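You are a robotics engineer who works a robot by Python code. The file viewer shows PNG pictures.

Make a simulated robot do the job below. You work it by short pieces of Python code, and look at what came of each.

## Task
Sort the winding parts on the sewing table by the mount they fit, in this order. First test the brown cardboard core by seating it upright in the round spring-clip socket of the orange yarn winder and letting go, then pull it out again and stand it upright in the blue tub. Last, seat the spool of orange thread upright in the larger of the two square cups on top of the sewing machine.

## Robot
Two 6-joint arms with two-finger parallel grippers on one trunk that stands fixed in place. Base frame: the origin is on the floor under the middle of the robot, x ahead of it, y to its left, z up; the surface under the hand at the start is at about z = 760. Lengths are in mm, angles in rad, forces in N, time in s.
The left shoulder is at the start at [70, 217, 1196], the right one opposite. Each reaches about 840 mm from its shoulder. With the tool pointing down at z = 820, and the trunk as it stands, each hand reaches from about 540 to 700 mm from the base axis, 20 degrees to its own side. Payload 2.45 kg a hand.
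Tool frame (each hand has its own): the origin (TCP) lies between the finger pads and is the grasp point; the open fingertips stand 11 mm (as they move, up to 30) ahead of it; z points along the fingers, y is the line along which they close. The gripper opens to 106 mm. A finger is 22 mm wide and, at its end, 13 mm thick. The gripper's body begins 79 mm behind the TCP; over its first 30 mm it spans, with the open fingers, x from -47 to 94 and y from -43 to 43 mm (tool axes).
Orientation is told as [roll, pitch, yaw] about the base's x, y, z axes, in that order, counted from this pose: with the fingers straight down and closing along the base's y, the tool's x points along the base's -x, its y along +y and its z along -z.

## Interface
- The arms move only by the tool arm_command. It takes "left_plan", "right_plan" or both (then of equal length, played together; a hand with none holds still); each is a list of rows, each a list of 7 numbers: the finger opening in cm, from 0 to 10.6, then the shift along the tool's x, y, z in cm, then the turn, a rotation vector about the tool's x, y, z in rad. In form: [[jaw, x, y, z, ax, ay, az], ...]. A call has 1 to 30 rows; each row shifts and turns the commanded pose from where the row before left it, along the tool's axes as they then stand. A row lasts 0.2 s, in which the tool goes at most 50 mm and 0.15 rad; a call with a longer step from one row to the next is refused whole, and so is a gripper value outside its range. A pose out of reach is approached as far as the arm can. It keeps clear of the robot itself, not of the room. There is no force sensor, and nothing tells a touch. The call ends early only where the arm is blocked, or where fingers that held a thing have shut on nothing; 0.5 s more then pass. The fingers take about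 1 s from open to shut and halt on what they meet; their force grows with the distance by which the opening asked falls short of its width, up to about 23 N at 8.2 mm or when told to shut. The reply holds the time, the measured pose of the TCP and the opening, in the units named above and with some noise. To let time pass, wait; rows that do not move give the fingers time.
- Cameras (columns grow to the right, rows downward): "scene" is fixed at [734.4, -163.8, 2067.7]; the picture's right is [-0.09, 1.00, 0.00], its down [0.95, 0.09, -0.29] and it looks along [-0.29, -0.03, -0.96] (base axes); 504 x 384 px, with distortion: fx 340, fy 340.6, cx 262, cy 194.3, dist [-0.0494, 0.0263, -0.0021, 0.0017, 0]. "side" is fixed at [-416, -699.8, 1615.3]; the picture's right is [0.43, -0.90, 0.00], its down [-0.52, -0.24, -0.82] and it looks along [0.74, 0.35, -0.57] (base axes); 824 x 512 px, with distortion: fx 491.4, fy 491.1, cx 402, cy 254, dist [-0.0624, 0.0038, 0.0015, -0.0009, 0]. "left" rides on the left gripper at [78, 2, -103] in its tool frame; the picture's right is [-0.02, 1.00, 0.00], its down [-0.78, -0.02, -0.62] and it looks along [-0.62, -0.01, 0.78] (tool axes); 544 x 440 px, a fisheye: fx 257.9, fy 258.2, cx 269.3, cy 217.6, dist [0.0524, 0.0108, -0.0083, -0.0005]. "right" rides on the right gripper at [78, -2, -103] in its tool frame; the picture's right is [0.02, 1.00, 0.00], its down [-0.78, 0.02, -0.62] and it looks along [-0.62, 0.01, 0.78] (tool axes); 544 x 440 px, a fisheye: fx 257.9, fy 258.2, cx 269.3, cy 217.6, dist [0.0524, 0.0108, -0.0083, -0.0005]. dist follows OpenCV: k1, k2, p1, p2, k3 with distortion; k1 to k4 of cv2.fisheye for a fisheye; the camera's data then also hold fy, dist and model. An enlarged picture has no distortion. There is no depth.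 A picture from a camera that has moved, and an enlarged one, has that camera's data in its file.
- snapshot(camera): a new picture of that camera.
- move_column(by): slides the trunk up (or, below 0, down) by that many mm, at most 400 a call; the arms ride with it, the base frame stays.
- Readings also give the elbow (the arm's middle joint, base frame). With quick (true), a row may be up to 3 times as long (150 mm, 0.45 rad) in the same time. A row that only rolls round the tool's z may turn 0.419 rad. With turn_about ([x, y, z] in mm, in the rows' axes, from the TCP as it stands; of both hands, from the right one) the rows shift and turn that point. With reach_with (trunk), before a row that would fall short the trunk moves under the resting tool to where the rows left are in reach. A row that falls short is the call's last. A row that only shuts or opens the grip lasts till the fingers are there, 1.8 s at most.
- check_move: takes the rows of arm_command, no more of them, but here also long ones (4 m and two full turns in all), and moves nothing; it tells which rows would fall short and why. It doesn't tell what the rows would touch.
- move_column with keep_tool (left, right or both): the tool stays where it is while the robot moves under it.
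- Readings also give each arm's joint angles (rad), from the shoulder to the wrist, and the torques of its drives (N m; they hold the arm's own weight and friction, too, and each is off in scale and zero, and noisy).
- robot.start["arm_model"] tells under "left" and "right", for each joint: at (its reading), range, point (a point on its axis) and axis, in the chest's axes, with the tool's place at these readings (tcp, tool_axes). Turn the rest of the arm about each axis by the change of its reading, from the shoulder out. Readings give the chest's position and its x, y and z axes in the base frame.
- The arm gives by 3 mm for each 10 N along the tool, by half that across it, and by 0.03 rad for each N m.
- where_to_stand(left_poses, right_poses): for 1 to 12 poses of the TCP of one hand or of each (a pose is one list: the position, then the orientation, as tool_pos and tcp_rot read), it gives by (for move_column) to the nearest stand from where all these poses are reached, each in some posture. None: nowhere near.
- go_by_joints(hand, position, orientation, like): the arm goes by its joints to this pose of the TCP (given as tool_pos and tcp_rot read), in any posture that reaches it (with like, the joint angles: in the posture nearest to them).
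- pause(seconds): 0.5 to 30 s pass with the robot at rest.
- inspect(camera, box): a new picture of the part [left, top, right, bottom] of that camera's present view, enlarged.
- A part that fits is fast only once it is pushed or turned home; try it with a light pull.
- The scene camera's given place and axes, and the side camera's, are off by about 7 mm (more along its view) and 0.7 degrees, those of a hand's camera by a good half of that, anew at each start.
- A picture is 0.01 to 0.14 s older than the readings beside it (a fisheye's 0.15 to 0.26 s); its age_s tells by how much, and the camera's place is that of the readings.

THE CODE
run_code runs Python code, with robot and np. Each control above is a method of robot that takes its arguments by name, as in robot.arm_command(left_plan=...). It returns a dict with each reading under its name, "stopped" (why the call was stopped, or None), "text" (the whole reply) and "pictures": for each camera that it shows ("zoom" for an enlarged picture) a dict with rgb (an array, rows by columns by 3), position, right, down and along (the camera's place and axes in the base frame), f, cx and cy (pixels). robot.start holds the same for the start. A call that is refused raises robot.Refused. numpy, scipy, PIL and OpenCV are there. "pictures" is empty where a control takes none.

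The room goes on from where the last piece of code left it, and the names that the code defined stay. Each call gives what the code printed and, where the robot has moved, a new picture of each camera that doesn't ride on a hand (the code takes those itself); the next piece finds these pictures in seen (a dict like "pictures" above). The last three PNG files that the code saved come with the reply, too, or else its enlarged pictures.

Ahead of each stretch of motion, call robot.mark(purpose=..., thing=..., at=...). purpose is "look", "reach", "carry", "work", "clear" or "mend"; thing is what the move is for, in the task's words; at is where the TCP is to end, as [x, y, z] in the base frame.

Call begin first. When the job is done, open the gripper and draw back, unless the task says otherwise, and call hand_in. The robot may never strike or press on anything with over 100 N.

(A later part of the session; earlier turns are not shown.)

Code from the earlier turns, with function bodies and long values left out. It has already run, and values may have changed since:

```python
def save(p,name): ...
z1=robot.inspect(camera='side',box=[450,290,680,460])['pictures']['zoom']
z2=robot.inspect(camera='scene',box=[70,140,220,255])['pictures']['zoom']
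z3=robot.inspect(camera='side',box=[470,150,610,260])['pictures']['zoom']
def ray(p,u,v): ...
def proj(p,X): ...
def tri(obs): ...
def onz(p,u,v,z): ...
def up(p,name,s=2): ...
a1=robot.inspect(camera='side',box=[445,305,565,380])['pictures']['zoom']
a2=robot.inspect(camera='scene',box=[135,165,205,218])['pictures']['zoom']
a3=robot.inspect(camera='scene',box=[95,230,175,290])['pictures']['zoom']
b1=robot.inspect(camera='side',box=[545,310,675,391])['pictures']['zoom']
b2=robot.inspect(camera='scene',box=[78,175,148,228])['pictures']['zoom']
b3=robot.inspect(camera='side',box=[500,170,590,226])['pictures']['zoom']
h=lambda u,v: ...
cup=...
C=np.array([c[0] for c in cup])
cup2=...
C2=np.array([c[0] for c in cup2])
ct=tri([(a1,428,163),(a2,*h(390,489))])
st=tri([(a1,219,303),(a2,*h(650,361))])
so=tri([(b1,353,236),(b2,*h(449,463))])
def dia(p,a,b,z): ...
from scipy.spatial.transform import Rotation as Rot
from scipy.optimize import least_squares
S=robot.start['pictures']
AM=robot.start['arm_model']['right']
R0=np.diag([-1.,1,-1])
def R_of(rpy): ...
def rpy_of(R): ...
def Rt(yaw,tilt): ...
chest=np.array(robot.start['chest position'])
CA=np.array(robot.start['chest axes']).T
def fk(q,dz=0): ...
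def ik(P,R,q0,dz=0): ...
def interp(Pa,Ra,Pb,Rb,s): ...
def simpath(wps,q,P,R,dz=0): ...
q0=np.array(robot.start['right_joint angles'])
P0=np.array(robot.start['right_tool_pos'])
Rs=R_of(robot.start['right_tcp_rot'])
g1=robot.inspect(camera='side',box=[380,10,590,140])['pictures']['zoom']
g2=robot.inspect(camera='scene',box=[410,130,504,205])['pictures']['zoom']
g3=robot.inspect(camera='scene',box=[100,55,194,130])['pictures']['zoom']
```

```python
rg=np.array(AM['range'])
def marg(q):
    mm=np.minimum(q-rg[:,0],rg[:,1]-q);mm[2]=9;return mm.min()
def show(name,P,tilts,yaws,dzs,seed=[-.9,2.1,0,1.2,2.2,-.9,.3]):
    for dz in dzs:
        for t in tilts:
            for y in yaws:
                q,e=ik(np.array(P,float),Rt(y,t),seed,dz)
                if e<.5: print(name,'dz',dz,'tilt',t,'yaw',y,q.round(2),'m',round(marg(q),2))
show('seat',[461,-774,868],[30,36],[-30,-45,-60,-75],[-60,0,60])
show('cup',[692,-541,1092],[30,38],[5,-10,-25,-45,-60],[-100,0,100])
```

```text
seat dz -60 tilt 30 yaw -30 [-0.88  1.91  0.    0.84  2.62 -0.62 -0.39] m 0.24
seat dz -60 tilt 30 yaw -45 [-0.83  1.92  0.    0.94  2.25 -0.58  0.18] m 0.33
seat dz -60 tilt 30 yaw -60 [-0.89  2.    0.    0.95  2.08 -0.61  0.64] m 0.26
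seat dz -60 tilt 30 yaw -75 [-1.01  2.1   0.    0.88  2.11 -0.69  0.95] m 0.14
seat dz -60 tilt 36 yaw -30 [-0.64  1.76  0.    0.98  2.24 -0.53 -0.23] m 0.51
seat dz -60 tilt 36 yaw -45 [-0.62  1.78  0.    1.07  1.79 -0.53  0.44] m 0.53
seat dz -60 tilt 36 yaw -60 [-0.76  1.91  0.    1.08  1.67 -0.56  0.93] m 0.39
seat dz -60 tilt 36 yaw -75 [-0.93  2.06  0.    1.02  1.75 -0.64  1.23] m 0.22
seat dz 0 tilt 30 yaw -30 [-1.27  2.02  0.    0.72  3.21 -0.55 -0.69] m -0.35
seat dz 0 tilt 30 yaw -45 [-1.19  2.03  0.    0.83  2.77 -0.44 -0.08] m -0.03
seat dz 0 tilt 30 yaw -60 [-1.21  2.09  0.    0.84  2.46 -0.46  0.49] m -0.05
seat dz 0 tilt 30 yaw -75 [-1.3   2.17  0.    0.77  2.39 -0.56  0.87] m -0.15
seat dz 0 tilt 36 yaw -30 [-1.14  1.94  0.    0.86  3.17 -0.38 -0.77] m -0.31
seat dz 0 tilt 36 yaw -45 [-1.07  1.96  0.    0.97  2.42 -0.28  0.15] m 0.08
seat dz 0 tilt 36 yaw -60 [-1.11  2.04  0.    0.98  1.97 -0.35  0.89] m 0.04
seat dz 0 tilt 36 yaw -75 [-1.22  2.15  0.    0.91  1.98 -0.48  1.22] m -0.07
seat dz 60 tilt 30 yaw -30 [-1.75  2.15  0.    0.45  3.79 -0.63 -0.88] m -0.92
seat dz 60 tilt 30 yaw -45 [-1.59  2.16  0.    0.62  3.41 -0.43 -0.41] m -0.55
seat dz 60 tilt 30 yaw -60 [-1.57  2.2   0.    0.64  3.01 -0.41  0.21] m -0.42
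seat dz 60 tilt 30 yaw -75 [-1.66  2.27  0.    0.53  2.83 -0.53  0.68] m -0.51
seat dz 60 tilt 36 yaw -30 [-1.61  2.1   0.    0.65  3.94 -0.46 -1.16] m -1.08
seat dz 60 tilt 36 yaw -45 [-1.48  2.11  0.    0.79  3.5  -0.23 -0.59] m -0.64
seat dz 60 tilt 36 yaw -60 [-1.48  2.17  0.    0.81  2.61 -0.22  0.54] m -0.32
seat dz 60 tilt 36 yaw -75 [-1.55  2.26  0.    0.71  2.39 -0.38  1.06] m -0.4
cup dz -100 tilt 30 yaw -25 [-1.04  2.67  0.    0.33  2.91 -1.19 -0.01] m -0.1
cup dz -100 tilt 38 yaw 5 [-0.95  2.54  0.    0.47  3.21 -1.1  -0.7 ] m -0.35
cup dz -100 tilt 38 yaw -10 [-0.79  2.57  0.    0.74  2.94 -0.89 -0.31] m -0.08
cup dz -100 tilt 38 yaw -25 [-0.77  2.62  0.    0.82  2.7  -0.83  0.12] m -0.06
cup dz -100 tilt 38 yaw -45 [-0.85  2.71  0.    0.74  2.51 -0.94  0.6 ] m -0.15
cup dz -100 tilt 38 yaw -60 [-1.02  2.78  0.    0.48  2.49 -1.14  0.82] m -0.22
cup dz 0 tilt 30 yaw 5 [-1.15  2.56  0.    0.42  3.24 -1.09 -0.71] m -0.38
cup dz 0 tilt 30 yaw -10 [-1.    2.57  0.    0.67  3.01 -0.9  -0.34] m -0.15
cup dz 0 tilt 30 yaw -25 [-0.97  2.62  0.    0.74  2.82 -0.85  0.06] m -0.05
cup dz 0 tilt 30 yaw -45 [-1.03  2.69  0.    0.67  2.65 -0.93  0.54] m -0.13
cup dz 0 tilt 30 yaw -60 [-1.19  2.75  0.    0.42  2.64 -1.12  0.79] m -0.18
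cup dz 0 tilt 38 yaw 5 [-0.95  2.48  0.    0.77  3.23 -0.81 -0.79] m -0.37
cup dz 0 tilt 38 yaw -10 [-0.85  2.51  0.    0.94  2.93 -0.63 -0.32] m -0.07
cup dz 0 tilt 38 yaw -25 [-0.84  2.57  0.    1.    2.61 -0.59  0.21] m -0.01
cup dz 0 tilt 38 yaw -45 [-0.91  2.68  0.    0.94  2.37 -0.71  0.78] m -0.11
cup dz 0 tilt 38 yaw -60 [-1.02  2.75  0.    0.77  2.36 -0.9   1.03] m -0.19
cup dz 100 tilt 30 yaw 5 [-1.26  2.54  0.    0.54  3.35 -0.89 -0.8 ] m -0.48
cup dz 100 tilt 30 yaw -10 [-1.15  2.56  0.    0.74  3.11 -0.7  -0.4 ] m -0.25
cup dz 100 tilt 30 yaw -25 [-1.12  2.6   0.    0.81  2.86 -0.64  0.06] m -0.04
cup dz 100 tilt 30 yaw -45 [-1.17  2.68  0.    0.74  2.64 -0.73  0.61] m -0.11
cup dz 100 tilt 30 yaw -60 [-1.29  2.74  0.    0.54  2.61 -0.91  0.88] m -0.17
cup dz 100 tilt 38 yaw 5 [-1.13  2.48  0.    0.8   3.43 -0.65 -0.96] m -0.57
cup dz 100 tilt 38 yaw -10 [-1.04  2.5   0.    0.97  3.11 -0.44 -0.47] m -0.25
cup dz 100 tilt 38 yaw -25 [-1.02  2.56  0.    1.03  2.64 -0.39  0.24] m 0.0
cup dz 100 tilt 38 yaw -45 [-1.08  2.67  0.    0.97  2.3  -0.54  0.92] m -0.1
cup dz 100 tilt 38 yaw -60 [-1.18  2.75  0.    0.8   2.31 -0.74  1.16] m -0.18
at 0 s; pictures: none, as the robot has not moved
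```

```python
sd=[.3,1.0,0,1.1,.8,-1.3,.5]
show('seat',[461,-774,868],[28,35],[-45,-60],[0,40,80],sd)
show('above',[461,-774,930],[28,35],[-45,-60],[0,60],sd)
show('cup',[692,-541,1125],[30,38],[-25,-45],[0,60],sd)
show('core',[414,-571,835],[28,35],[-45,-60,-75,-90],[0,60],sd)
show('core up',[414,-571,900],[28,35],[-45,-60,-75,-90],[0,60],sd)
show('tub',[320,-680,838],[28,35],[-60,-75,-90,-110,-135],[0,60],sd)
show('tub up',[320,-680,900],[28,35],[-60,-75,-90,-110,-135],[0,60],sd)
show('spool',[361,-520,808],[30,35],[-45,-60,-75,-90],[0,60],sd)
```

```text
seat dz 0 tilt 28 yaw -45 [ 0.43  1.08  0.    0.77  0.88 -1.07  0.11] m 0.74
seat dz 0 tilt 28 yaw -60 [ 0.49  1.03  0.    0.79  0.66 -1.13  0.44] m 0.75
seat dz 0 tilt 35 yaw -45 [ 0.17  1.17  0.    0.95  0.99 -0.89  0.28] m 0.91
seat dz 0 tilt 35 yaw -60 [ 0.27  1.09  0.    0.96  0.69 -1.02  0.62] m 0.93
seat dz 40 tilt 28 yaw -45 [ 0.49  1.01  0.    0.64  0.83 -0.99  0.04] m 0.61
seat dz 40 tilt 28 yaw -60 [ 0.53  0.97  0.    0.66  0.61 -1.04  0.39] m 0.62
seat dz 40 tilt 35 yaw -45 [ 0.24  1.07  0.    0.84  0.92 -0.83  0.21] m 0.81
seat dz 40 tilt 35 yaw -60 [ 0.32  1.01  0.    0.86  0.62 -0.94  0.57] m 0.82
seat dz 80 tilt 28 yaw -45 [ 0.65  0.93  0.    0.38  0.76 -0.87 -0.1 ] m 0.35
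seat dz 80 tilt 28 yaw -60 [ 0.66  0.89  0.    0.42  0.53 -0.9   0.3 ] m 0.39
seat dz 80 tilt 35 yaw -45 [ 0.34  0.98  0.    0.68  0.87 -0.76  0.1 ] m 0.64
seat dz 80 tilt 35 yaw -60 [ 0.4   0.92  0.    0.7   0.56 -0.84  0.51] m 0.66
above dz 0 tilt 28 yaw -45 [ 0.42  1.18  0.    0.89  0.93 -1.19  0.17] m 0.82
above dz 0 tilt 28 yaw -60 [ 0.5   1.12  0.    0.9   0.71 -1.27  0.46] m 0.74
above dz 0 tilt 35 yaw -45 [ 0.08  1.34  0.    1.05  1.13 -0.94  0.35] m 1.02
above dz 0 tilt 35 yaw -60 [ 0.25  1.22  0.    1.07  0.79 -1.12  0.65] m 0.89
above dz 60 tilt 28 yaw -45 [ 0.43  1.09  0.    0.78  0.88 -1.07  0.12] m 0.74
above dz 60 tilt 28 yaw -60 [ 0.49  1.04  0.    0.79  0.66 -1.14  0.44] m 0.76
above dz 60 tilt 35 yaw -45 [ 0.16  1.18  0.    0.95  0.99 -0.89  0.28] m 0.92
above dz 60 tilt 35 yaw -60 [ 0.27  1.1   0.    0.97  0.69 -1.02  0.62] m 0.93
cup dz 0 tilt 30 yaw -25 [ 1.39  0.51  0.    0.67  0.11 -1.56 -0.02] m 0.44
cup dz 0 tilt 30 yaw -45 [ 1.45  0.44  0.    0.59 -0.12 -1.55  0.33] m 0.45
cup dz 0 tilt 38 yaw -25 [ 1.19  0.56  0.    0.96  0.21 -1.53  0.04] m 0.47
cup dz 0 tilt 38 yaw -45 [ 1.25  0.46  0.    0.9  -0.1  -1.56  0.36] m 0.45
cup dz 60 tilt 30 yaw -25 [ 1.22  0.53  0.    0.78  0.19 -1.51  0.02] m 0.5
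cup dz 60 tilt 30 yaw -45 [ 1.27  0.46  0.    0.71 -0.05 -1.52  0.37] m 0.49
cup dz 60 tilt 38 yaw -25 [ 1.04  0.58  0.    1.02  0.27 -1.45  0.09] m 0.56
cup dz 60 tilt 38 yaw -45 [ 1.1   0.47  0.    0.96 -0.05 -1.49  0.42] m 0.52
core dz 0 tilt 28 yaw -75 [-0.28  1.28  0.    1.76  0.74 -1.34  1.6 ] m 0.67
core dz 0 tilt 28 yaw -90 [-0.06  1.04  0.    1.68  0.55 -1.61  1.65] m 0.4
core dz 0 tilt 35 yaw -75 [-0.28  1.2   0.    1.81  0.53 -1.4   1.65] m 0.61
core dz 0 tilt 35 yaw -90 [-0.05  0.95  0.    1.71  0.34 -1.66  1.64] m 0.35
core dz 60 tilt 28 yaw -45 [-0.58  1.42  0.    1.7   0.78 -0.8   1.28] m 0.58
core dz 60 tilt 28 yaw -60 [-0.34  1.16  0.    1.68  0.62 -1.12  1.34] m 0.81
core dz 60 tilt 28 yaw -75 [-0.18  0.99  0.    1.63  0.49 -1.35  1.45] m 0.66
core dz 60 tilt 28 yaw -90 [-0.03  0.86  0.    1.55  0.37 -1.52  1.58] m 0.48
core dz 60 tilt 35 yaw -45 [-0.68  1.46  0.    1.75  0.52 -0.75  1.57] m 0.48
core dz 60 tilt 35 yaw -60 [-0.38  1.12  0.    1.73  0.43 -1.11  1.45] m 0.77
core dz 60 tilt 35 yaw -75 [-0.2   0.92  0.    1.67  0.29 -1.36  1.5 ] m 0.65
core dz 60 tilt 35 yaw -90 [-0.03  0.78  0.    1.57  0.17 -1.55  1.59] m 0.46
core up dz 0 tilt 28 yaw -90 [-0.08  1.28  0.    1.77  0.79 -1.64  1.75] m 0.37
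core up dz 0 tilt 35 yaw -90 [-0.05  1.16  0.    1.81  0.56 -1.73  1.73] m 0.28
core up dz 60 tilt 28 yaw -75 [-0.29  1.32  0.    1.76  0.76 -1.33  1.62] m 0.68
core up dz 60 tilt 28 yaw -90 [-0.06  1.05  0.    1.68  0.56 -1.61  1.66] m 0.39
core up dz 60 tilt 35 yaw -75 [-0.29  1.23  0.    1.81  0.55 -1.39  1.66] m 0.61
core up dz 60 tilt 35 yaw -90 [-0.05  0.96  0.    1.72  0.35 -1.66  1.65] m 0.34
tub dz 0 tilt 28 yaw -135 [-0.91  1.94  0.    1.28  1.71 -1.08  2.28] m 0.24
tub dz 0 tilt 35 yaw -135 [ 0.06  1.08  0.    1.26  0.55 -1.78  2.05] m 0.23
tub dz 60 tilt 28 yaw -110 [-1.04  1.91  0.    1.37  1.46 -0.78  2.16] m 0.11
tub dz 60 tilt 28 yaw -135 [ 0.06  1.01  0.    1.13  0.59 -1.6   2.01] m 0.4
tub dz 60 tilt 35 yaw -110 [-1.13  2.01  0.    1.4   1.37 -0.8   2.35] m 0.02
tub dz 60 tilt 35 yaw -135 [ 0.13  0.93  0.    1.1   0.37 -1.67  2.  ] m 0.33
tub up dz 0 tilt 28 yaw -135 [-0.31  1.57  0.    1.37  1.23 -1.55  2.21] m 0.46
tub up dz 0 tilt 35 yaw -135 [-0.67  1.87  0.    1.36  1.49 -1.36  2.33] m 0.49
tub up dz 60 tilt 28 yaw -135 [-0.89  1.93  0.    1.28  1.7  -1.09  2.28] m 0.26
tub up dz 60 tilt 35 yaw -135 [ 0.06  1.09  0.    1.26  0.56 -1.78  2.05] m 0.23
spool dz 0 tilt 30 yaw -90 [-0.85  1.99  0.    1.92  1.03 -1.01  2.49] m 0.3
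spool dz 0 tilt 35 yaw -75 [-0.62  1.46  0.    2.02  0.57 -1.3   2.07] m 0.49
spool dz 0 tilt 35 yaw -90 [-0.94  2.13  0.    1.93  1.01 -1.01  2.65] m 0.21
spool dz 60 tilt 30 yaw -60 [-0.63  1.24  0.    1.9   0.45 -1.07  1.69] m 0.53
spool dz 60 tilt 30 yaw -75 [-0.43  1.    0.    1.85  0.38 -1.33  1.69] m 0.66
spool dz 60 tilt 30 yaw -90 [-0.28  0.85  0.    1.78  0.3  -1.53  1.78] m 0.47
spool dz 60 tilt 35 yaw -60 [-0.61  1.14  0.    1.92  0.29 -1.12  1.7 ] m 0.54
spool dz 60 tilt 35 yaw -75 [-0.42  0.91  0.    1.87  0.21 -1.37  1.69] m 0.63
spool dz 60 tilt 35 yaw -90 [-0.26  0.77  0.    1.78  0.14 -1.57  1.75] m 0.44
at 0 s; pictures: none, as the robot has not moved
```

```python
Rg=Rt(-85,35);G=np.array([414,-571.5,828.])
Ppre=G-Rg[:,2]*108
qpre,e=ik(Ppre,Rg,sd);print(Ppre,qpre.round(2),e)
for s in np.linspace(0,1,9):
    p,r,pts=fk(q0+(qpre-q0)*s);print(p.round(),r[:,2].round(2),'elbow',pts[3].round(),'wrist',pts[5].round())
simpath([('grasp',G-Rg[:,2]*8,Rg)],qpre,Ppre,Rg)
qg,_=ik(G-Rg[:,2]*8,Rg,qpre)
simpath([('a',[440,-620,1000],Rt(-82,35)),('b',[455,-700,1005],Rt(-68,35)),('c',[456,-769,960],Rt(-50,35)),('seat',[456,-769,866],Rt(-50,35)),('out',[456,-769,920],Rt(-50,35))],qg,G-Rg[:,2]*8+[0,0,80],Rg,80)
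qo,_=ik(np.array([456,-769,920.]),Rt(-50,35),sd,80)
simpath([('a',[390,-720,945],Rt(-58,35)),('b',[320,-680,895],Rt(-70,35)),('tub',[320,-680,838],Rt(-70,35)),('back',[305,-640,890],Rt(-70,35)),('presp',[345,-480,875],Rt(-60,35)),('spool',[361,-520,808],Rt(-60,35)),('u',[400,-510,900],Rt(-60,35)),('u',[510,-500,1110],Rt(-50,35)),('ab',[692,-541,1130],Rt(-40,35)),('cup',[692,-541,1090],Rt(-40,35))],qo,np.array([456,-769,1000.]),Rt(-50,35),160)
print('neighbour table corner',tri([(S['side'],1038/2,955/2),(S['scene'],452/3,355/3)]))
```

```text
[ 408.60102812 -509.78946908  916.46842078] [-0.07  1.13  0.    2.01  0.54 -1.85  1.76] 5.700447613808388e-13
[ 328. -467. 1346.] [-0. -0. -1.] elbow [  42. -411. 1422.] wrist [ 328. -467. 1563.]
[ 338. -508. 1280.] [-0.1  -0.08 -0.99] elbow [  58. -445. 1389.] wrist [ 360. -492. 1495.]
[ 348. -539. 1214.] [-0.18 -0.16 -0.97] elbow [  73. -473. 1350.] wrist [ 386. -505. 1424.]
[ 357. -559. 1150.] [-0.22 -0.25 -0.94] elbow [  85. -494. 1307.] wrist [ 405. -505. 1354.]
[ 367. -568. 1089.] [-0.23 -0.33 -0.91] elbow [  94. -508. 1260.] wrist [ 416. -495. 1288.]
[ 378. -566. 1034.] [-0.19 -0.41 -0.89] elbow [  99. -514. 1211.] wrist [ 420. -476. 1227.]
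[ 389. -555.  986.] [-0.13 -0.48 -0.87] elbow [ 100. -512. 1162.] wrist [ 417. -450. 1174.]
[ 400. -535.  946.] [-0.05 -0.53 -0.84] elbow [  97. -503. 1113.] wrist [ 410. -419. 1129.]
[ 409. -510.  916.] [ 0.05 -0.57 -0.82] elbow [  91. -486. 1067.] wrist [ 398. -386. 1094.]
grasp [-0.12  1.01  0.    1.75  0.39 -1.59  1.64] err 0.0 margin 0.19 elbow [  81. -468. 1034.] wrist [ 403. -443. 1012.]
a [-0.    1.24  0.    1.67  0.63 -1.56  1.51] err 0.0 margin 0.42 elbow [  99. -498. 1179.] wrist [ 423. -497. 1178.]
b [-0.07  1.38  0.    1.42  0.83 -1.2   1.17] err 0.0 margin 0.49 elbow [  96. -509. 1218.] wrist [ 408. -585. 1183.]
c [ 0.09  1.23  0.    1.04  0.96 -0.92  0.48] err 0.0 margin 0.86 elbow [ 108. -497. 1178.] wrist [ 376. -674. 1138.]
seat [ 0.27  0.98  0.    0.77  0.78 -0.78  0.3 ] err 0.0 margin 0.73 elbow [ 143. -464. 1124.] wrist [ 376. -674. 1044.]
out [ 0.16  1.12  0.    0.95  0.87 -0.87  0.42] err 0.0 margin 0.76 elbow [ 119. -484. 1151.] wrist [ 376. -674. 1098.]
a [-0.49  1.36  0.    1.32  0.84 -0.67  1.17] err 0.0 margin 0.66 elbow [  67. -508. 1287.] wrist [ 324. -615. 1123.]
b [-0.84  1.47  0.    1.51  0.58 -0.68  1.88] err 0.0 margin 0.31 elbow [  67. -513. 1314.] wrist [ 278. -563. 1073.]
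tub [-0.44  1.01  0.    1.31  0.4  -0.77  1.44] err 0.0 margin 0.41 elbow [  29. -468. 1200.] wrist [ 278. -563. 1016.]
back [-0.98  1.57  0.    1.64  0.46 -0.74  2.17] err 5.5 margin 0.17 elbow [  86. -514. 1331.] wrist [ 267. -521. 1063.]
presp [-0.56  0.83  0.    1.93  0.07 -1.18  1.55] err 0.0 margin 0.18 elbow [ -12. -436. 1169.] wrist [ 283. -372. 1053.]
spool [-0.39  0.65  0.    1.59  0.   -0.97  1.37] err 0.0 margin 0.61 elbow [   8. -398. 1126.] wrist [ 299. -412.  986.]
u [-0.36  0.85  0.    1.82  0.18 -1.22  1.41] err 0.0 margin 0.7 elbow [  27. -439. 1161.] wrist [ 338. -402. 1078.]
u [ 0.16  0.99  0.    1.89  0.5  -1.61  1.05] err 0.0 margin 0.4 elbow [ 125. -465. 1199.] wrist [ 430. -405. 1288.]
ab [ 0.95  0.49  0.    0.91  0.07 -1.34  0.37] err 0.0 margin 0.38 elbow [ 301. -357. 1228.] wrist [ 597. -461. 1308.]
cup [ 0.9   0.48  0.    0.87  0.07 -1.25  0.39] err 0.0 margin 0.68 elbow [ 296. -354. 1216.] wrist [ 597. -461. 1268.]
neighbour table corner (array([  77.8, -683.3,  839.7]), [1.8, 1.8])
at 0 s; pictures: none, as the robot has not moved
```

```python
robot.mark(purpose='reach',thing='brown cardboard core',at=[float(v) for v in (G-Rg[:,2]*8).round()])
r=robot.go_by_joints(hand='right',position=[float(v) for v in Ppre],orientation=[float(v) for v in rpy_of(Rg)],like=[float(v) for v in qpre])
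print(r['text'])
def snap(cam='right'):
    r=robot.snapshot(camera=cam);p=r['pictures'][cam];p['P']=np.array(r['right_tool_pos']);p['R']=R_of(r['right_tcp_rot']);p['cam']=cam;return p
def zoom(cam,box):
    r=robot.inspect(camera=cam,box=[int(b) for b in box]);p=r['pictures']['zoom'];p['cam']=cam
    if 'right_tool_pos' in r: p['P']=np.array(r['right_tool_pos']);p['R']=R_of(r['right_tcp_rot'])
    return p
rr=robot.snapshot(camera='right');print(rr.keys());h1=rr['pictures']['right'];up(h1,'h1.png')
print(proj(h1,[[413.9,-571.3,848.2],[413.9,-571.3,762],[360.9,-519.6,809],[460.9,-774.2,831.3]])*2)
```

```text
t: 3.0
left_tool_pos: [401.3, 336.8, 1185.2]
left_tcp_rot: [0.002, 0.003, 0.0]
left_opening: 106.2
left_joint angles: [0.072, 2.557, 0.0, 1.906, 2.545, -1.363, 0.187]
left_joint torques: [7.37, 6.14, 0.04, -7.6, 0.05, -0.05, -0.01]
left_elbow: [82.1, 381.0, 1446.7]
right_tool_pos: [409.6, -510.7, 914.1]
right_tcp_rot: [-0.007, -0.61, -1.478]
right_opening: 106.1
right_joint angles: [-0.07, 1.136, 0.0, 2.012, 0.543, -1.847, 1.761]
right_joint torques: [10.95, 12.06, 0.72, 3.39, -0.93, -0.25, 0.01]
right_elbow: [90.4, -487.3, 1070.3]
trunk travel left (down, up): [-668.0, 272.0]
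chest position: [2.2, -0.4, 1195.5]
chest axes: [[1.0, 0.0, -0.002], [0.0, 1.0, 0.0005], [0.002, -0.0005, 1.0]]
dict_keys(['stopped', 'text', 'taken', 'pictures'])
[[534.39478437 313.7524719 ]
 [537.91365814 163.40911361]
 [402.9987718  142.99883676]
 [568.42264188 427.01319684]]
at 3 s; pictures: scene, side, h1.png
```

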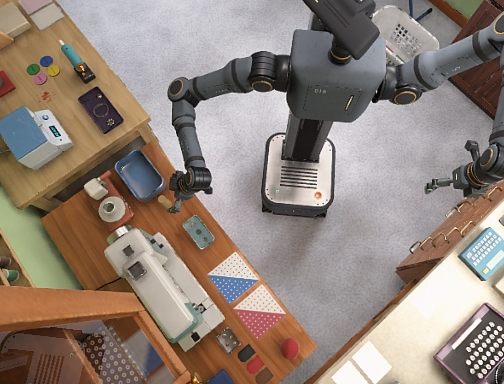

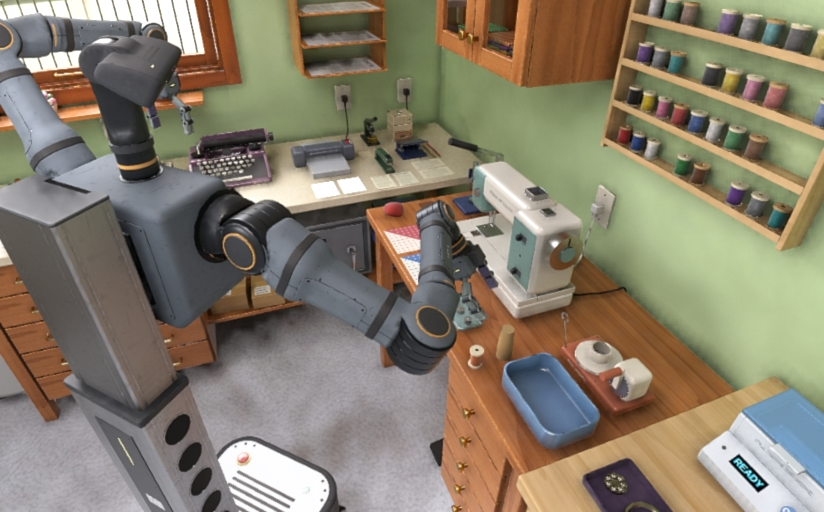

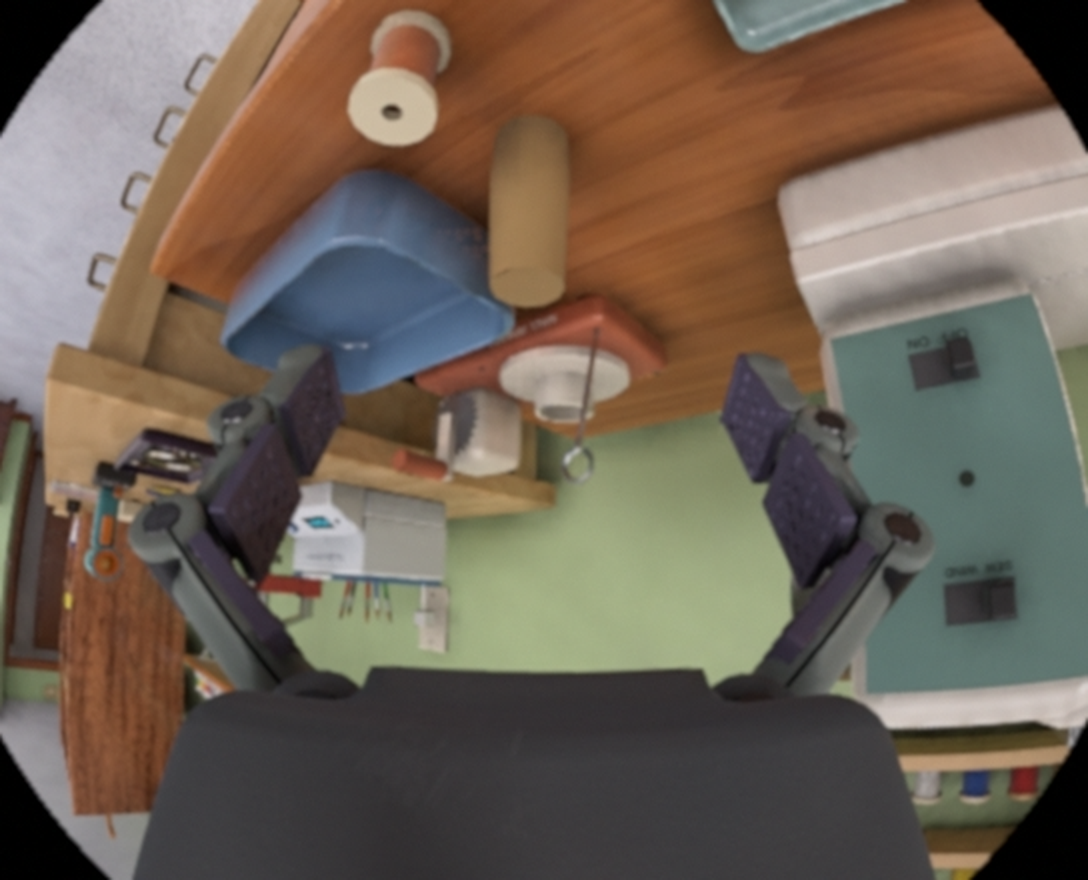

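```python
ST={}
def upd(r):
    ST['P']=np.array(r['right_tool_pos']);ST['R']=R_of(r['right_tcp_rot']);ST['q']=np.array(r['right_joint angles']);ST['op']=r['right_opening'];ST['dz']=r['chest position'][2]-chest[2];ST['tq']=np.array(r['right_joint torques'])
upd(r)
def snap(cam='right'):
    p=robot.snapshot(camera=cam)['pictures'][cam];p.update(P=ST['P'],R=ST['R'],cam=cam);return p
def zoom(cam,box):
    p=robot.inspect(camera=cam,box=[int(b) for b in box])['pictures']['zoom'];p.update(P=ST['P'],R=ST['R'],cam=cam);return p
h1.update(P=ST['P'],R=ST['R'],cam='right')
for p in (z1,z3,a1,b1,b3,g1,S['side']): p.update(P=P0,R=Rs,cam='side')
for p in (z2,a2,a3,b2,g2,g3,S['scene']): p.update(P=P0,R=Rs,cam='scene')
S['right'].update(P=P0,R=Rs,cam='right')
for p in (S['right'],h1): print(p['R'].T@(p['position']-p['P']),p['R'].T@p['along'],p['R'].T@p['right'])
c1=zoom('right',[140,0,340,162]);up(c1,'c1.png')
c2=zoom('right',[190,135,340,256]);up(c2,'c2.png')
c3=zoom('side',[410,255,550,342]);save(c3,'c3.png')
print({a:(b if a!='rgb' else b.shape) for a,b in c1.items()})
```

```text
[  77.20226143   -1.4        -102.22284886] [-0.62128389  0.0136      0.78357911] [2.25994887e-02 9.99800000e-01 5.22599746e-04]
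[  78.2574908    -1.17739691 -103.73537906] [-0.62320917  0.01416326  0.78198286] [ 0.0204089   0.99978486 -0.00174207]
{'position': array([ 397.7, -387.7,  954.3]), 'right': array([ 0.9942,  0.1063, -0.016 ]), 'down': array([ 0.0455, -0.2808,  0.9586]), 'along': array([ 0.0975, -0.9539, -0.284 ]), 'f': 519.7, 'cx': 360.2, 'cy': 631.5, 'age_s': 0.174, 'rgb': (544, 544, 3), 'P': array([ 409.6, -510.7,  914.1]), 'R': array([[-0.07595121,  0.9960447 ,  0.04611261],
       [ 0.81612149,  0.08866815, -0.57103737],
       [-0.57286746, -0.00573749, -0.81962794]]), 'cam': 'right'}
at 3 s; pictures: c1.png, c2.png, c3.png
```

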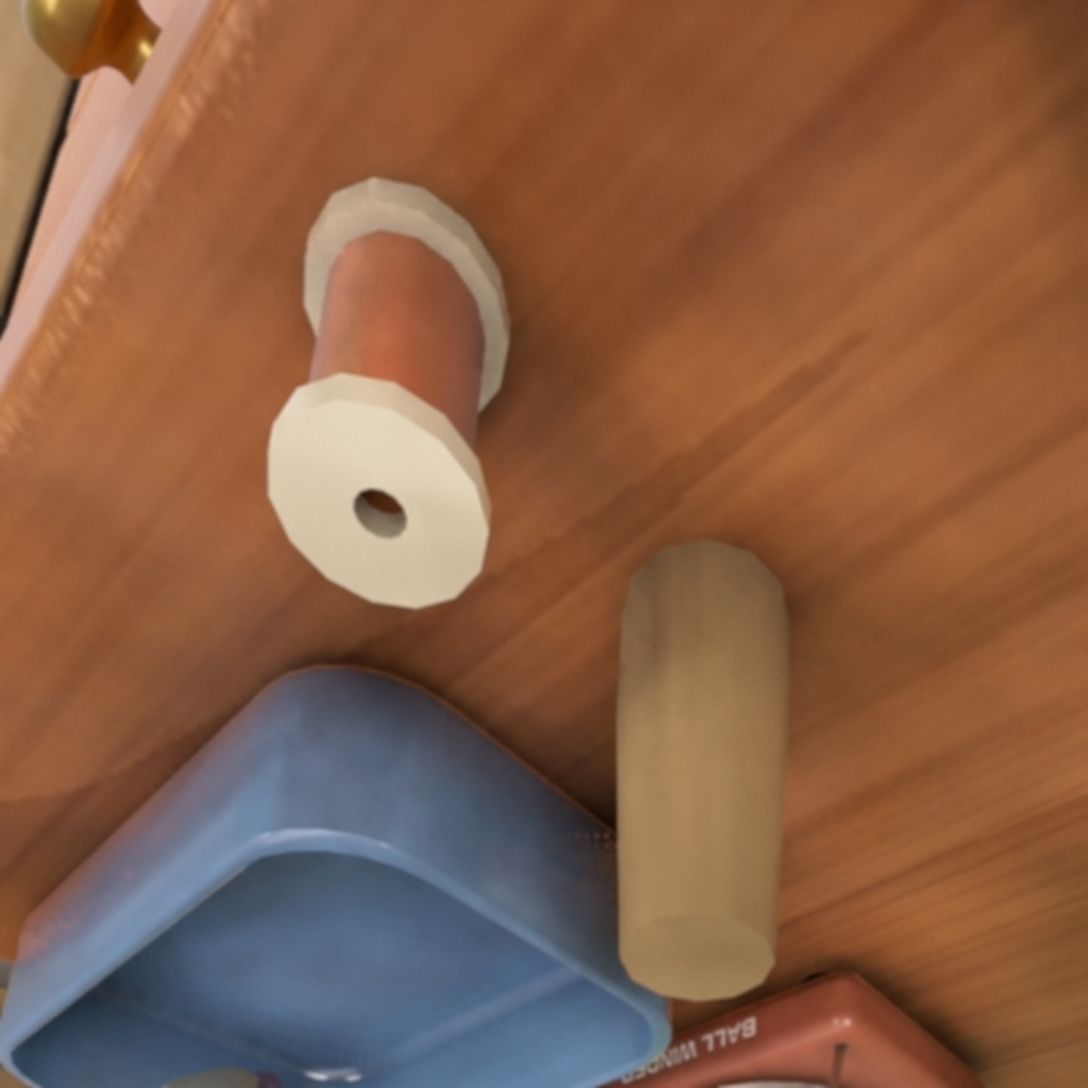

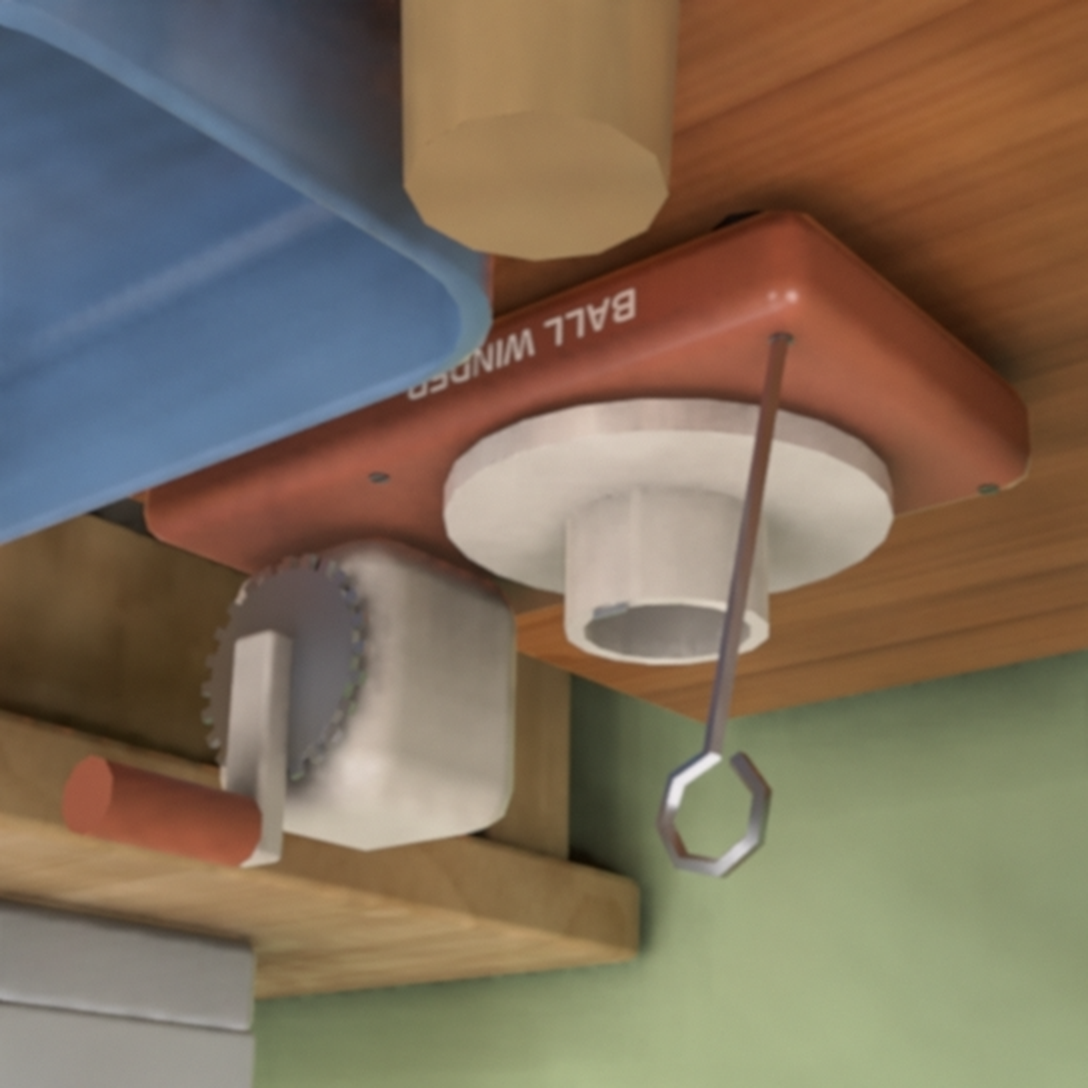

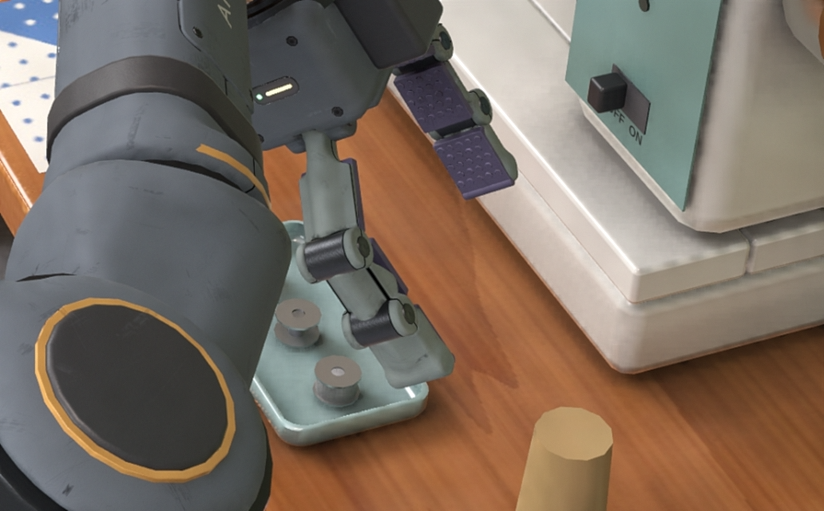

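```python
c4=zoom('right',[50,165,210,295]);up(c4,'c4.png')
c5=zoom('right',[335,165,495,295]);up(c5,'c5.png')
c6=zoom('scene',[150,165,225,222]);up(c6,'c6.png')
```

```text
at 3 s; pictures: c4.png, c5.png, c6.png
```

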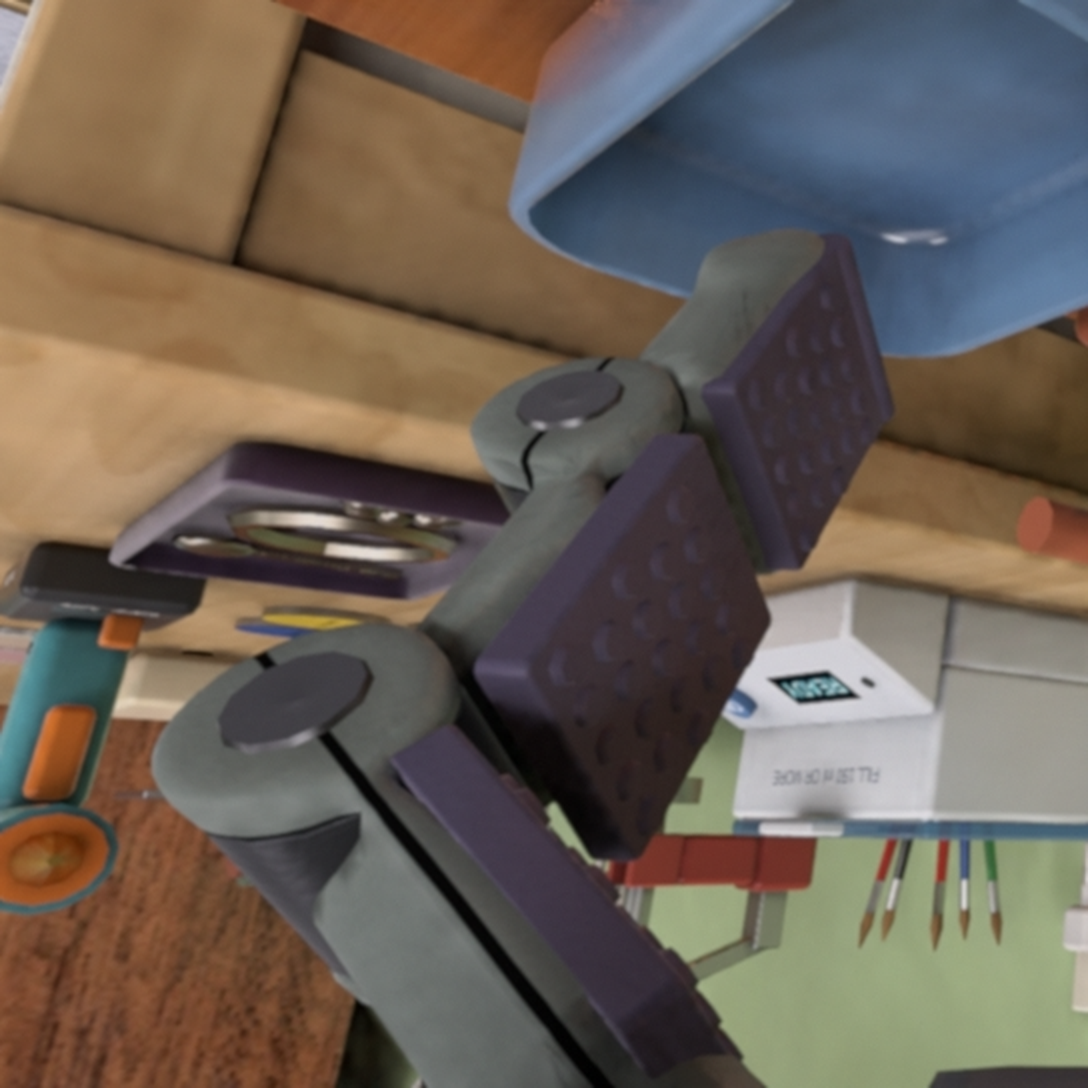

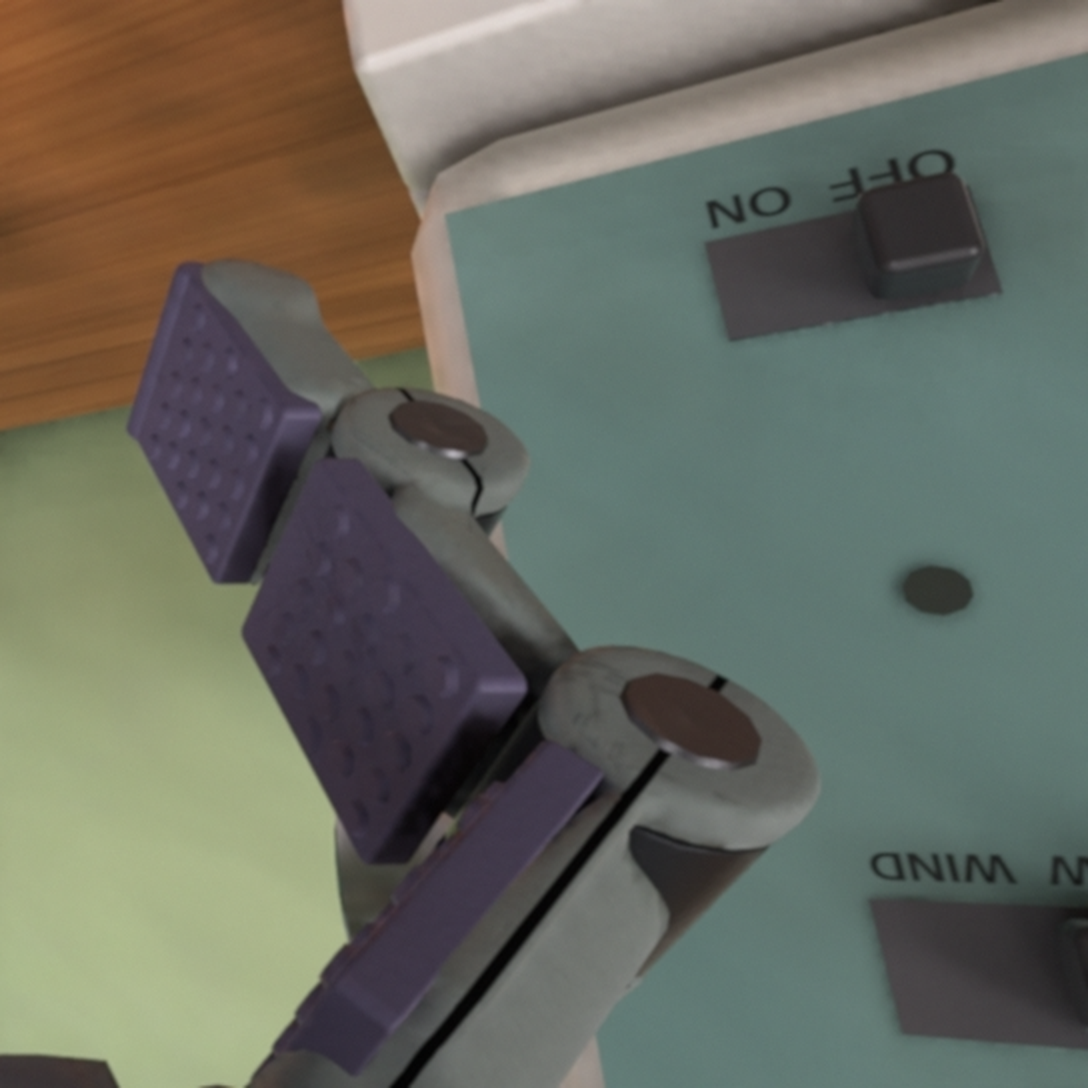

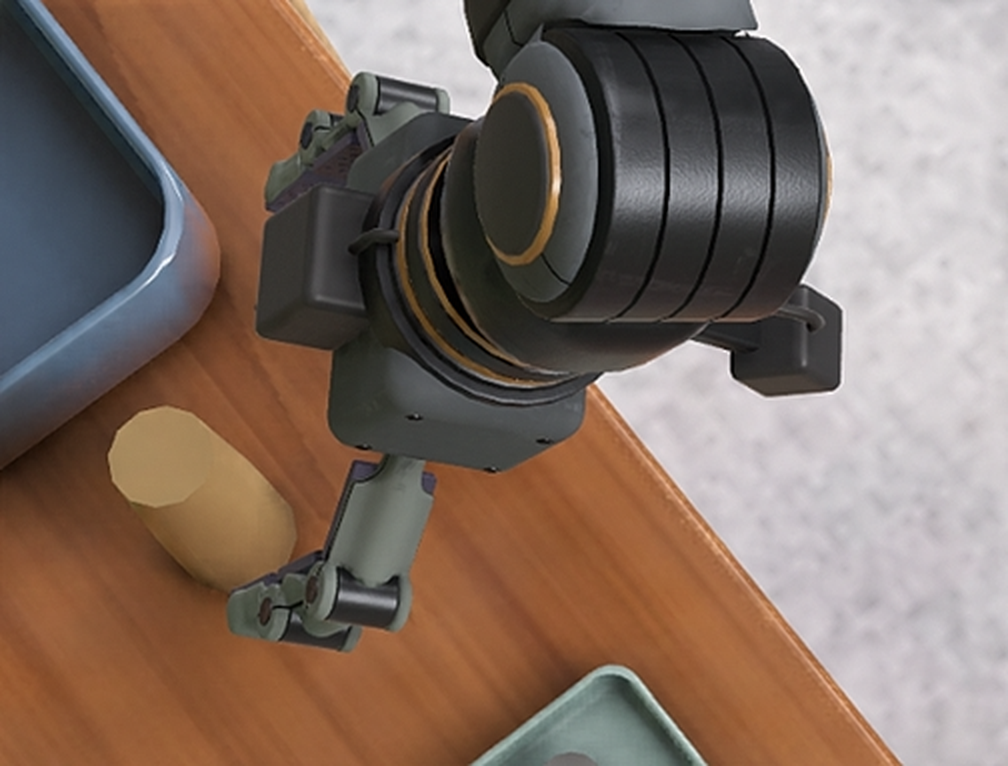

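```python
ps=[snap() for i in range(6)]
for p in [h1,c1,c2,c4,c5]+ps: print(p['position'],p['along'],p['right'])
print(robot.snapshot(camera='right')['text'])
print(robot.check_move(right_plan=[[10.6,0,0,1,0,0,0]]))
```

```text
[ 397.7 -387.7  954.3] [ 0.0975 -0.9539 -0.284 ] [ 0.9942  0.1063 -0.016 ]
[ 397.7 -387.7  954.3] [ 0.0975 -0.9539 -0.284 ] [ 0.9942  0.1063 -0.016 ]
[ 397.7 -387.7  954.3] [ 0.0975 -0.9539 -0.284 ] [ 0.9942  0.1063 -0.016 ]
[ 397.7 -387.7  954.3] [ 0.0975 -0.9539 -0.284 ] [ 0.9942  0.1063 -0.016 ]
[ 397.7 -387.7  954.3] [ 0.0975 -0.9539 -0.284 ] [ 0.9942  0.1063 -0.016 ]
[ 397.7 -387.7  954.3] [ 0.0975 -0.9539 -0.284 ] [ 0.9942  0.1063 -0.016 ]
[ 397.7 -387.7  954.3] [ 0.0975 -0.9539 -0.284 ] [ 0.9942  0.1063 -0.016 ]
[ 397.7 -387.7  954.3] [ 0.0975 -0.9539 -0.284 ] [ 0.9942  0.1063 -0.016 ]
[ 397.7 -387.7  954.3] [ 0.0975 -0.9539 -0.284 ] [ 0.9942  0.1063 -0.016 ]
[ 397.7 -387.7  954.3] [ 0.0975 -0.9539 -0.284 ] [ 0.9942  0.1063 -0.016 ]
[ 397.7 -387.7  954.3] [ 0.0975 -0.9539 -0.284 ] [ 0.9942  0.1063 -0.016 ]
taken
{'stopped': None, 'text': 'every row is in reach', 'every row is in reach': '', 'pictures': {}}
at 3 s; pictures: scene, side
```

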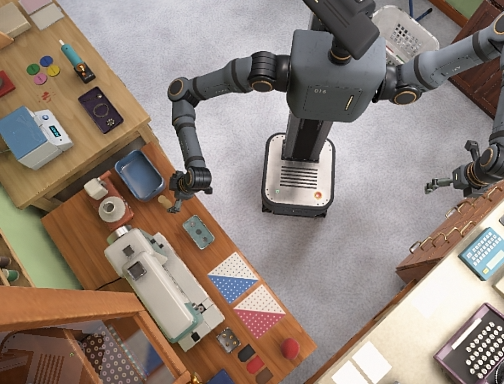

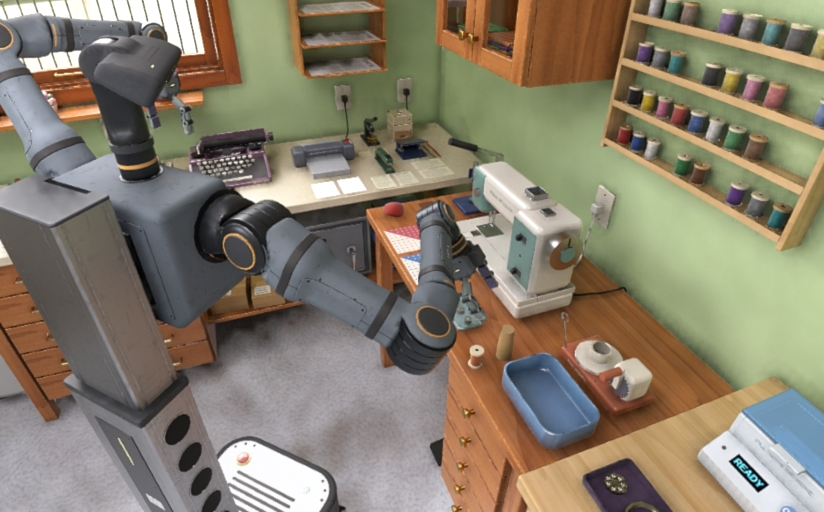

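```python
def camR(p):
    M=np.stack([p['right'],p['down'],p['along']],1);u,_,vt=np.linalg.svd(M);return u@vt
Mt=np.array([77.8,-1.5,-103.]);MR=Rot.from_matrix([p['R'].T@camR(p) for p in (S['right'],h1)]).mean().as_matrix()
stations={}
def add_station(k,hp,pics):
    Rc=camR(hp)@MR.T;R=Rot.from_matrix([Rc,hp['R']]).mean().as_matrix()
    P=.5*(hp['position']-Rc@Mt)+.5*hp['P'];stations[k]=(P,R)
    for p in pics+[hp]: p['st']=k
add_station(0,S['right'],[g1,g3]);add_station(1,h1,[c1,c2,c3,c4,c5,c6])
OBS=[]
def ob(name,p,u,v,s=1,sig=1.):
    if s!=1: u,v=(u+.5)/s-.5,(v+.5)/s-.5
    OBS.append((name,p,u,v,sig))
r0=S['right']
ob('core',a1,428,163);ob('core',a2,390,489,2);ob('core',c2,536,185,2);ob('core',c1,697,957,2);ob('core',r0,449,213,2)
ob('spool',a1,219,303);ob('spool',a2,650,361,2);ob('spool',c1,380,513,2);ob('spool',r0,495,164,2,.5)
ob('sock',b1,353,236);ob('sock',b2,449,463,2);ob('sock',c2,668,631,2);ob('sock',r0,299,255,2)
ob('scr1',b1,317,438);ob('scr1',b2,544,266,2);ob('scr1',c2,379,478,2)
ob('scr2',b1,327,168);ob('scr2',b2,480,761,2);ob('scr2',c2,989,489,2)
ob('wfoot',b1,130,227);ob('wfoot',b2,758,560,2);ob('wfoot',c2,781,339,2)
ob('crank',b1,357,414);ob('crank',c2,87,795,2);ob('crank',z2,136,110,1,3)
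for i,(s_,c_) in enumerate([((307,237),(546,389)),((229,174),(640,518)),((358,151),(497,631)),((441,214),(402,499))]):
    ob('cup%d'%i,b3,*s_,1,1.5);ob('cup%d'%i,a3,*c_,2)
ob('dot',z3,315,491);ob('dot',c5,938,590,2)
ob('bob1',a1,157,92);ob('bob1',z2,412.5,276.5);ob('bob1',r0,543,253,2)
ob('panel',c5,446,213,2);ob('panel',c3,684,210)
ob('pan2',z3,289,310);ob('pan2',a3,763,274,2,1.5);ob('pan2',r0,496,448,2)
# pivots: (which, sx, sy)
ob(('A',1,1),g1,203,286);ob(('B',1,1),g1,202,361);ob(('A',1,-1),g1,511,324);ob(('B',1,-1),g1,498,404)
ob(('A',-1,-1),g3,200,495,2);ob(('B',-1,-1),g3,260,571,2);ob(('A',-1,1),g3,782,546,2);ob(('B',-1,1),g3,810,618,2)
ob(('A',1,-1),c4,295,699,2);ob(('B',1,-1),c4,569,398,2);ob(('A',1,1),c5,692,719,2);ob(('B',1,1),c5,439,428,2)
ob(('A',-1,1),c6,313,591,2);ob(('B',-1,1),c6,265,613,2);ob(('A',-1,-1),c6,354,96,2);ob(('B',-1,-1),c6,307,135,2)
ob(('A',-1,-1),c3,363,247,1,1.5);ob(('B',-1,-1),c3,409,314,1,1.5);ob(('A',-1,1),c3,446,41,1,1.5);ob(('B',-1,1),c3,485,105,1,1.5)
CAL={}
def campose(p,c=None):
    c=c or CAL
    rv=lambda v:Rot.from_rotvec(v).as_matrix()
    if p['cam']=='right':
        P,R=toolpose(p['st'],c);return P+R@(Mt+c['right'][:3]),R@MR@rv(c['right'][3:])
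    return p['position']+c[p['cam']][:3],camR(p)@rv(c[p['cam']][3:])
def toolpose(k,c=None):
    c=c or CAL;P,R=stations[k];d=c.get(('st',k),np.zeros(6));return P+d[:3],R@Rot.from_rotvec(d[3:]).as_matrix()
def fix(p):
    o,R=campose(p);q=dict(p);q.update(position=o,right=R[:,0],down=R[:,1],along=R[:,2]);return q
def BA(verbose=True):
    init={k:np.zeros(6) for k in ('scene','side','right')};sig={'scene':[7,7,10]+[.009]*3,'side':[9,7,8]+[.009]*3,'right':[3]*3+[.005]*3}
    for k in stations: init[('st',k)]=np.zeros(6);sig[('st',k)]=[.5]*3+[.002]*3
    for n in {o[0] for o in OBS}:
        if isinstance(n,tuple): init[n[0]]=np.array([12.,64,-30])
        else: init[n]=tri([(o[1],o[2],o[3]) for o in OBS if o[0]==n])[0]
    keys=list(init);off=np.cumsum([0]+[len(init[k]) for k in keys])
    un=lambda x:{k:x[off[i]:off[i+1]] for i,k in enumerate(keys)}
    dirs=[camR(o[1]).T@ray(o[1],o[2],o[3])[1] for o in OBS]
    def f(x):
        c=un(x);res=[];cache={}
        for (n,p,u,v,s),d in zip(OBS,dirs):
            if isinstance(n,tuple):
                P,R=toolpose(p['st'],c);X=P+R@(c[n[0]]*[n[1],n[2],1])
            else: X=c[n]
            if id(p) not in cache: cache[id(p)]=campose(p,c)
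            o,R=cache[id(p)];e=R.T@(X-o)
            res+=list((e[:2]/e[2]-d[:2]/d[2])*p['f']/s)
        for k in sig: res+=list(c[k]/sig[k])
        return np.array(res)
    s=least_squares(f,np.concatenate([CAL.get(k,init[k]) for k in keys]),x_scale='jac',loss='soft_l1',f_scale=2)
    CAL.update(un(s.x));sd_=un(np.sqrt(np.diag(np.linalg.inv(s.jac.T@s.jac))))
    if verbose:
        for k in sorted(keys,key=str): print(k,CAL[k][:3].round(1),CAL[k][3:].round(4),'+-',sd_[k][:3].round(1))
    e=s.fun[:2*len(OBS)].reshape(-1,2);print('rms',e.std().round(2),[(o[0],o[1]['cam'],v.round(1)) for o,v in zip(OBS,e) if np.abs(v).max()>2])
BA()
```

```text
('st', 0) [ 0.2  0.1 -0. ] [ 0.0003 -0.0002 -0.0003] +- [0.5 0.5 0.5]
('st', 1) [-0.2 -0.1 -0. ] [-0.0006 -0.0001  0.0008] +- [0.5 0.5 0.5]
A [ 11.9  66.6 -50.4] [] +- [0.3 0.3 1.7]
B [ 12.   65.6 -18.5] [] +- [0.3 0.3 1.7]
bob1 [ 480.8 -454.4  772.1] [] +- [1.2 1.2 1.9]
core [ 411.4 -568.6  842.1] [] +- [0.6 1.1 1.5]
crank [ 332.1 -779.5  866.1] [] +- [0.9 1.1 1.4]
cup0 [ 663.3 -537.6 1052.6] [] +- [1.  1.1 1.6]
cup1 [ 691.3 -509.5 1052.2] [] +- [1.1 1.1 1.6]
cup2 [ 720.4 -538.4 1052.1] [] +- [1.1 1.2 1.6]
cup3 [ 692.2 -567.1 1052.3] [] +- [1.1 1.1 1.6]
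dot [ 590.1 -539.6  922.4] [] +- [1.  1.1 1.5]
pan2 [ 626.2 -505.1 1006.4] [] +- [1.  1.1 1.7]
panel [ 556.6 -575.3  847.7] [] +- [0.9 1.2 1.5]
right [-4.8  0.3  1.2] [-0.002   0.0047  0.    ] +- [0.4 0.3 1.7]
scene [ 2.6 -3.5  5.7] [ 0.0021  0.007  -0.0042] +- [2.5 2.1 3.1]
scr1 [ 392.2 -776.1  788.9] [] +- [0.9 1.2 1.5]
scr2 [ 533.4 -761.8  788.8] [] +- [0.9 1.3 1.5]
side [-4.2 -1.3 -2.6] [-0.0006 -0.0039 -0.0009] +- [2.8 2.4 2.3]
sock [ 459.5 -772.2  824.5] [] +- [0.9 1.2 1.5]
spool [ 357.8 -516.7  803.1] [] +- [0.6 1.1 1.6]
wfoot [ 469.9 -698.5  787.9] [] +- [0.8 1.2 1.5]
rms 0.38 []
at 3 s; pictures: none, as the robot has not moved
```

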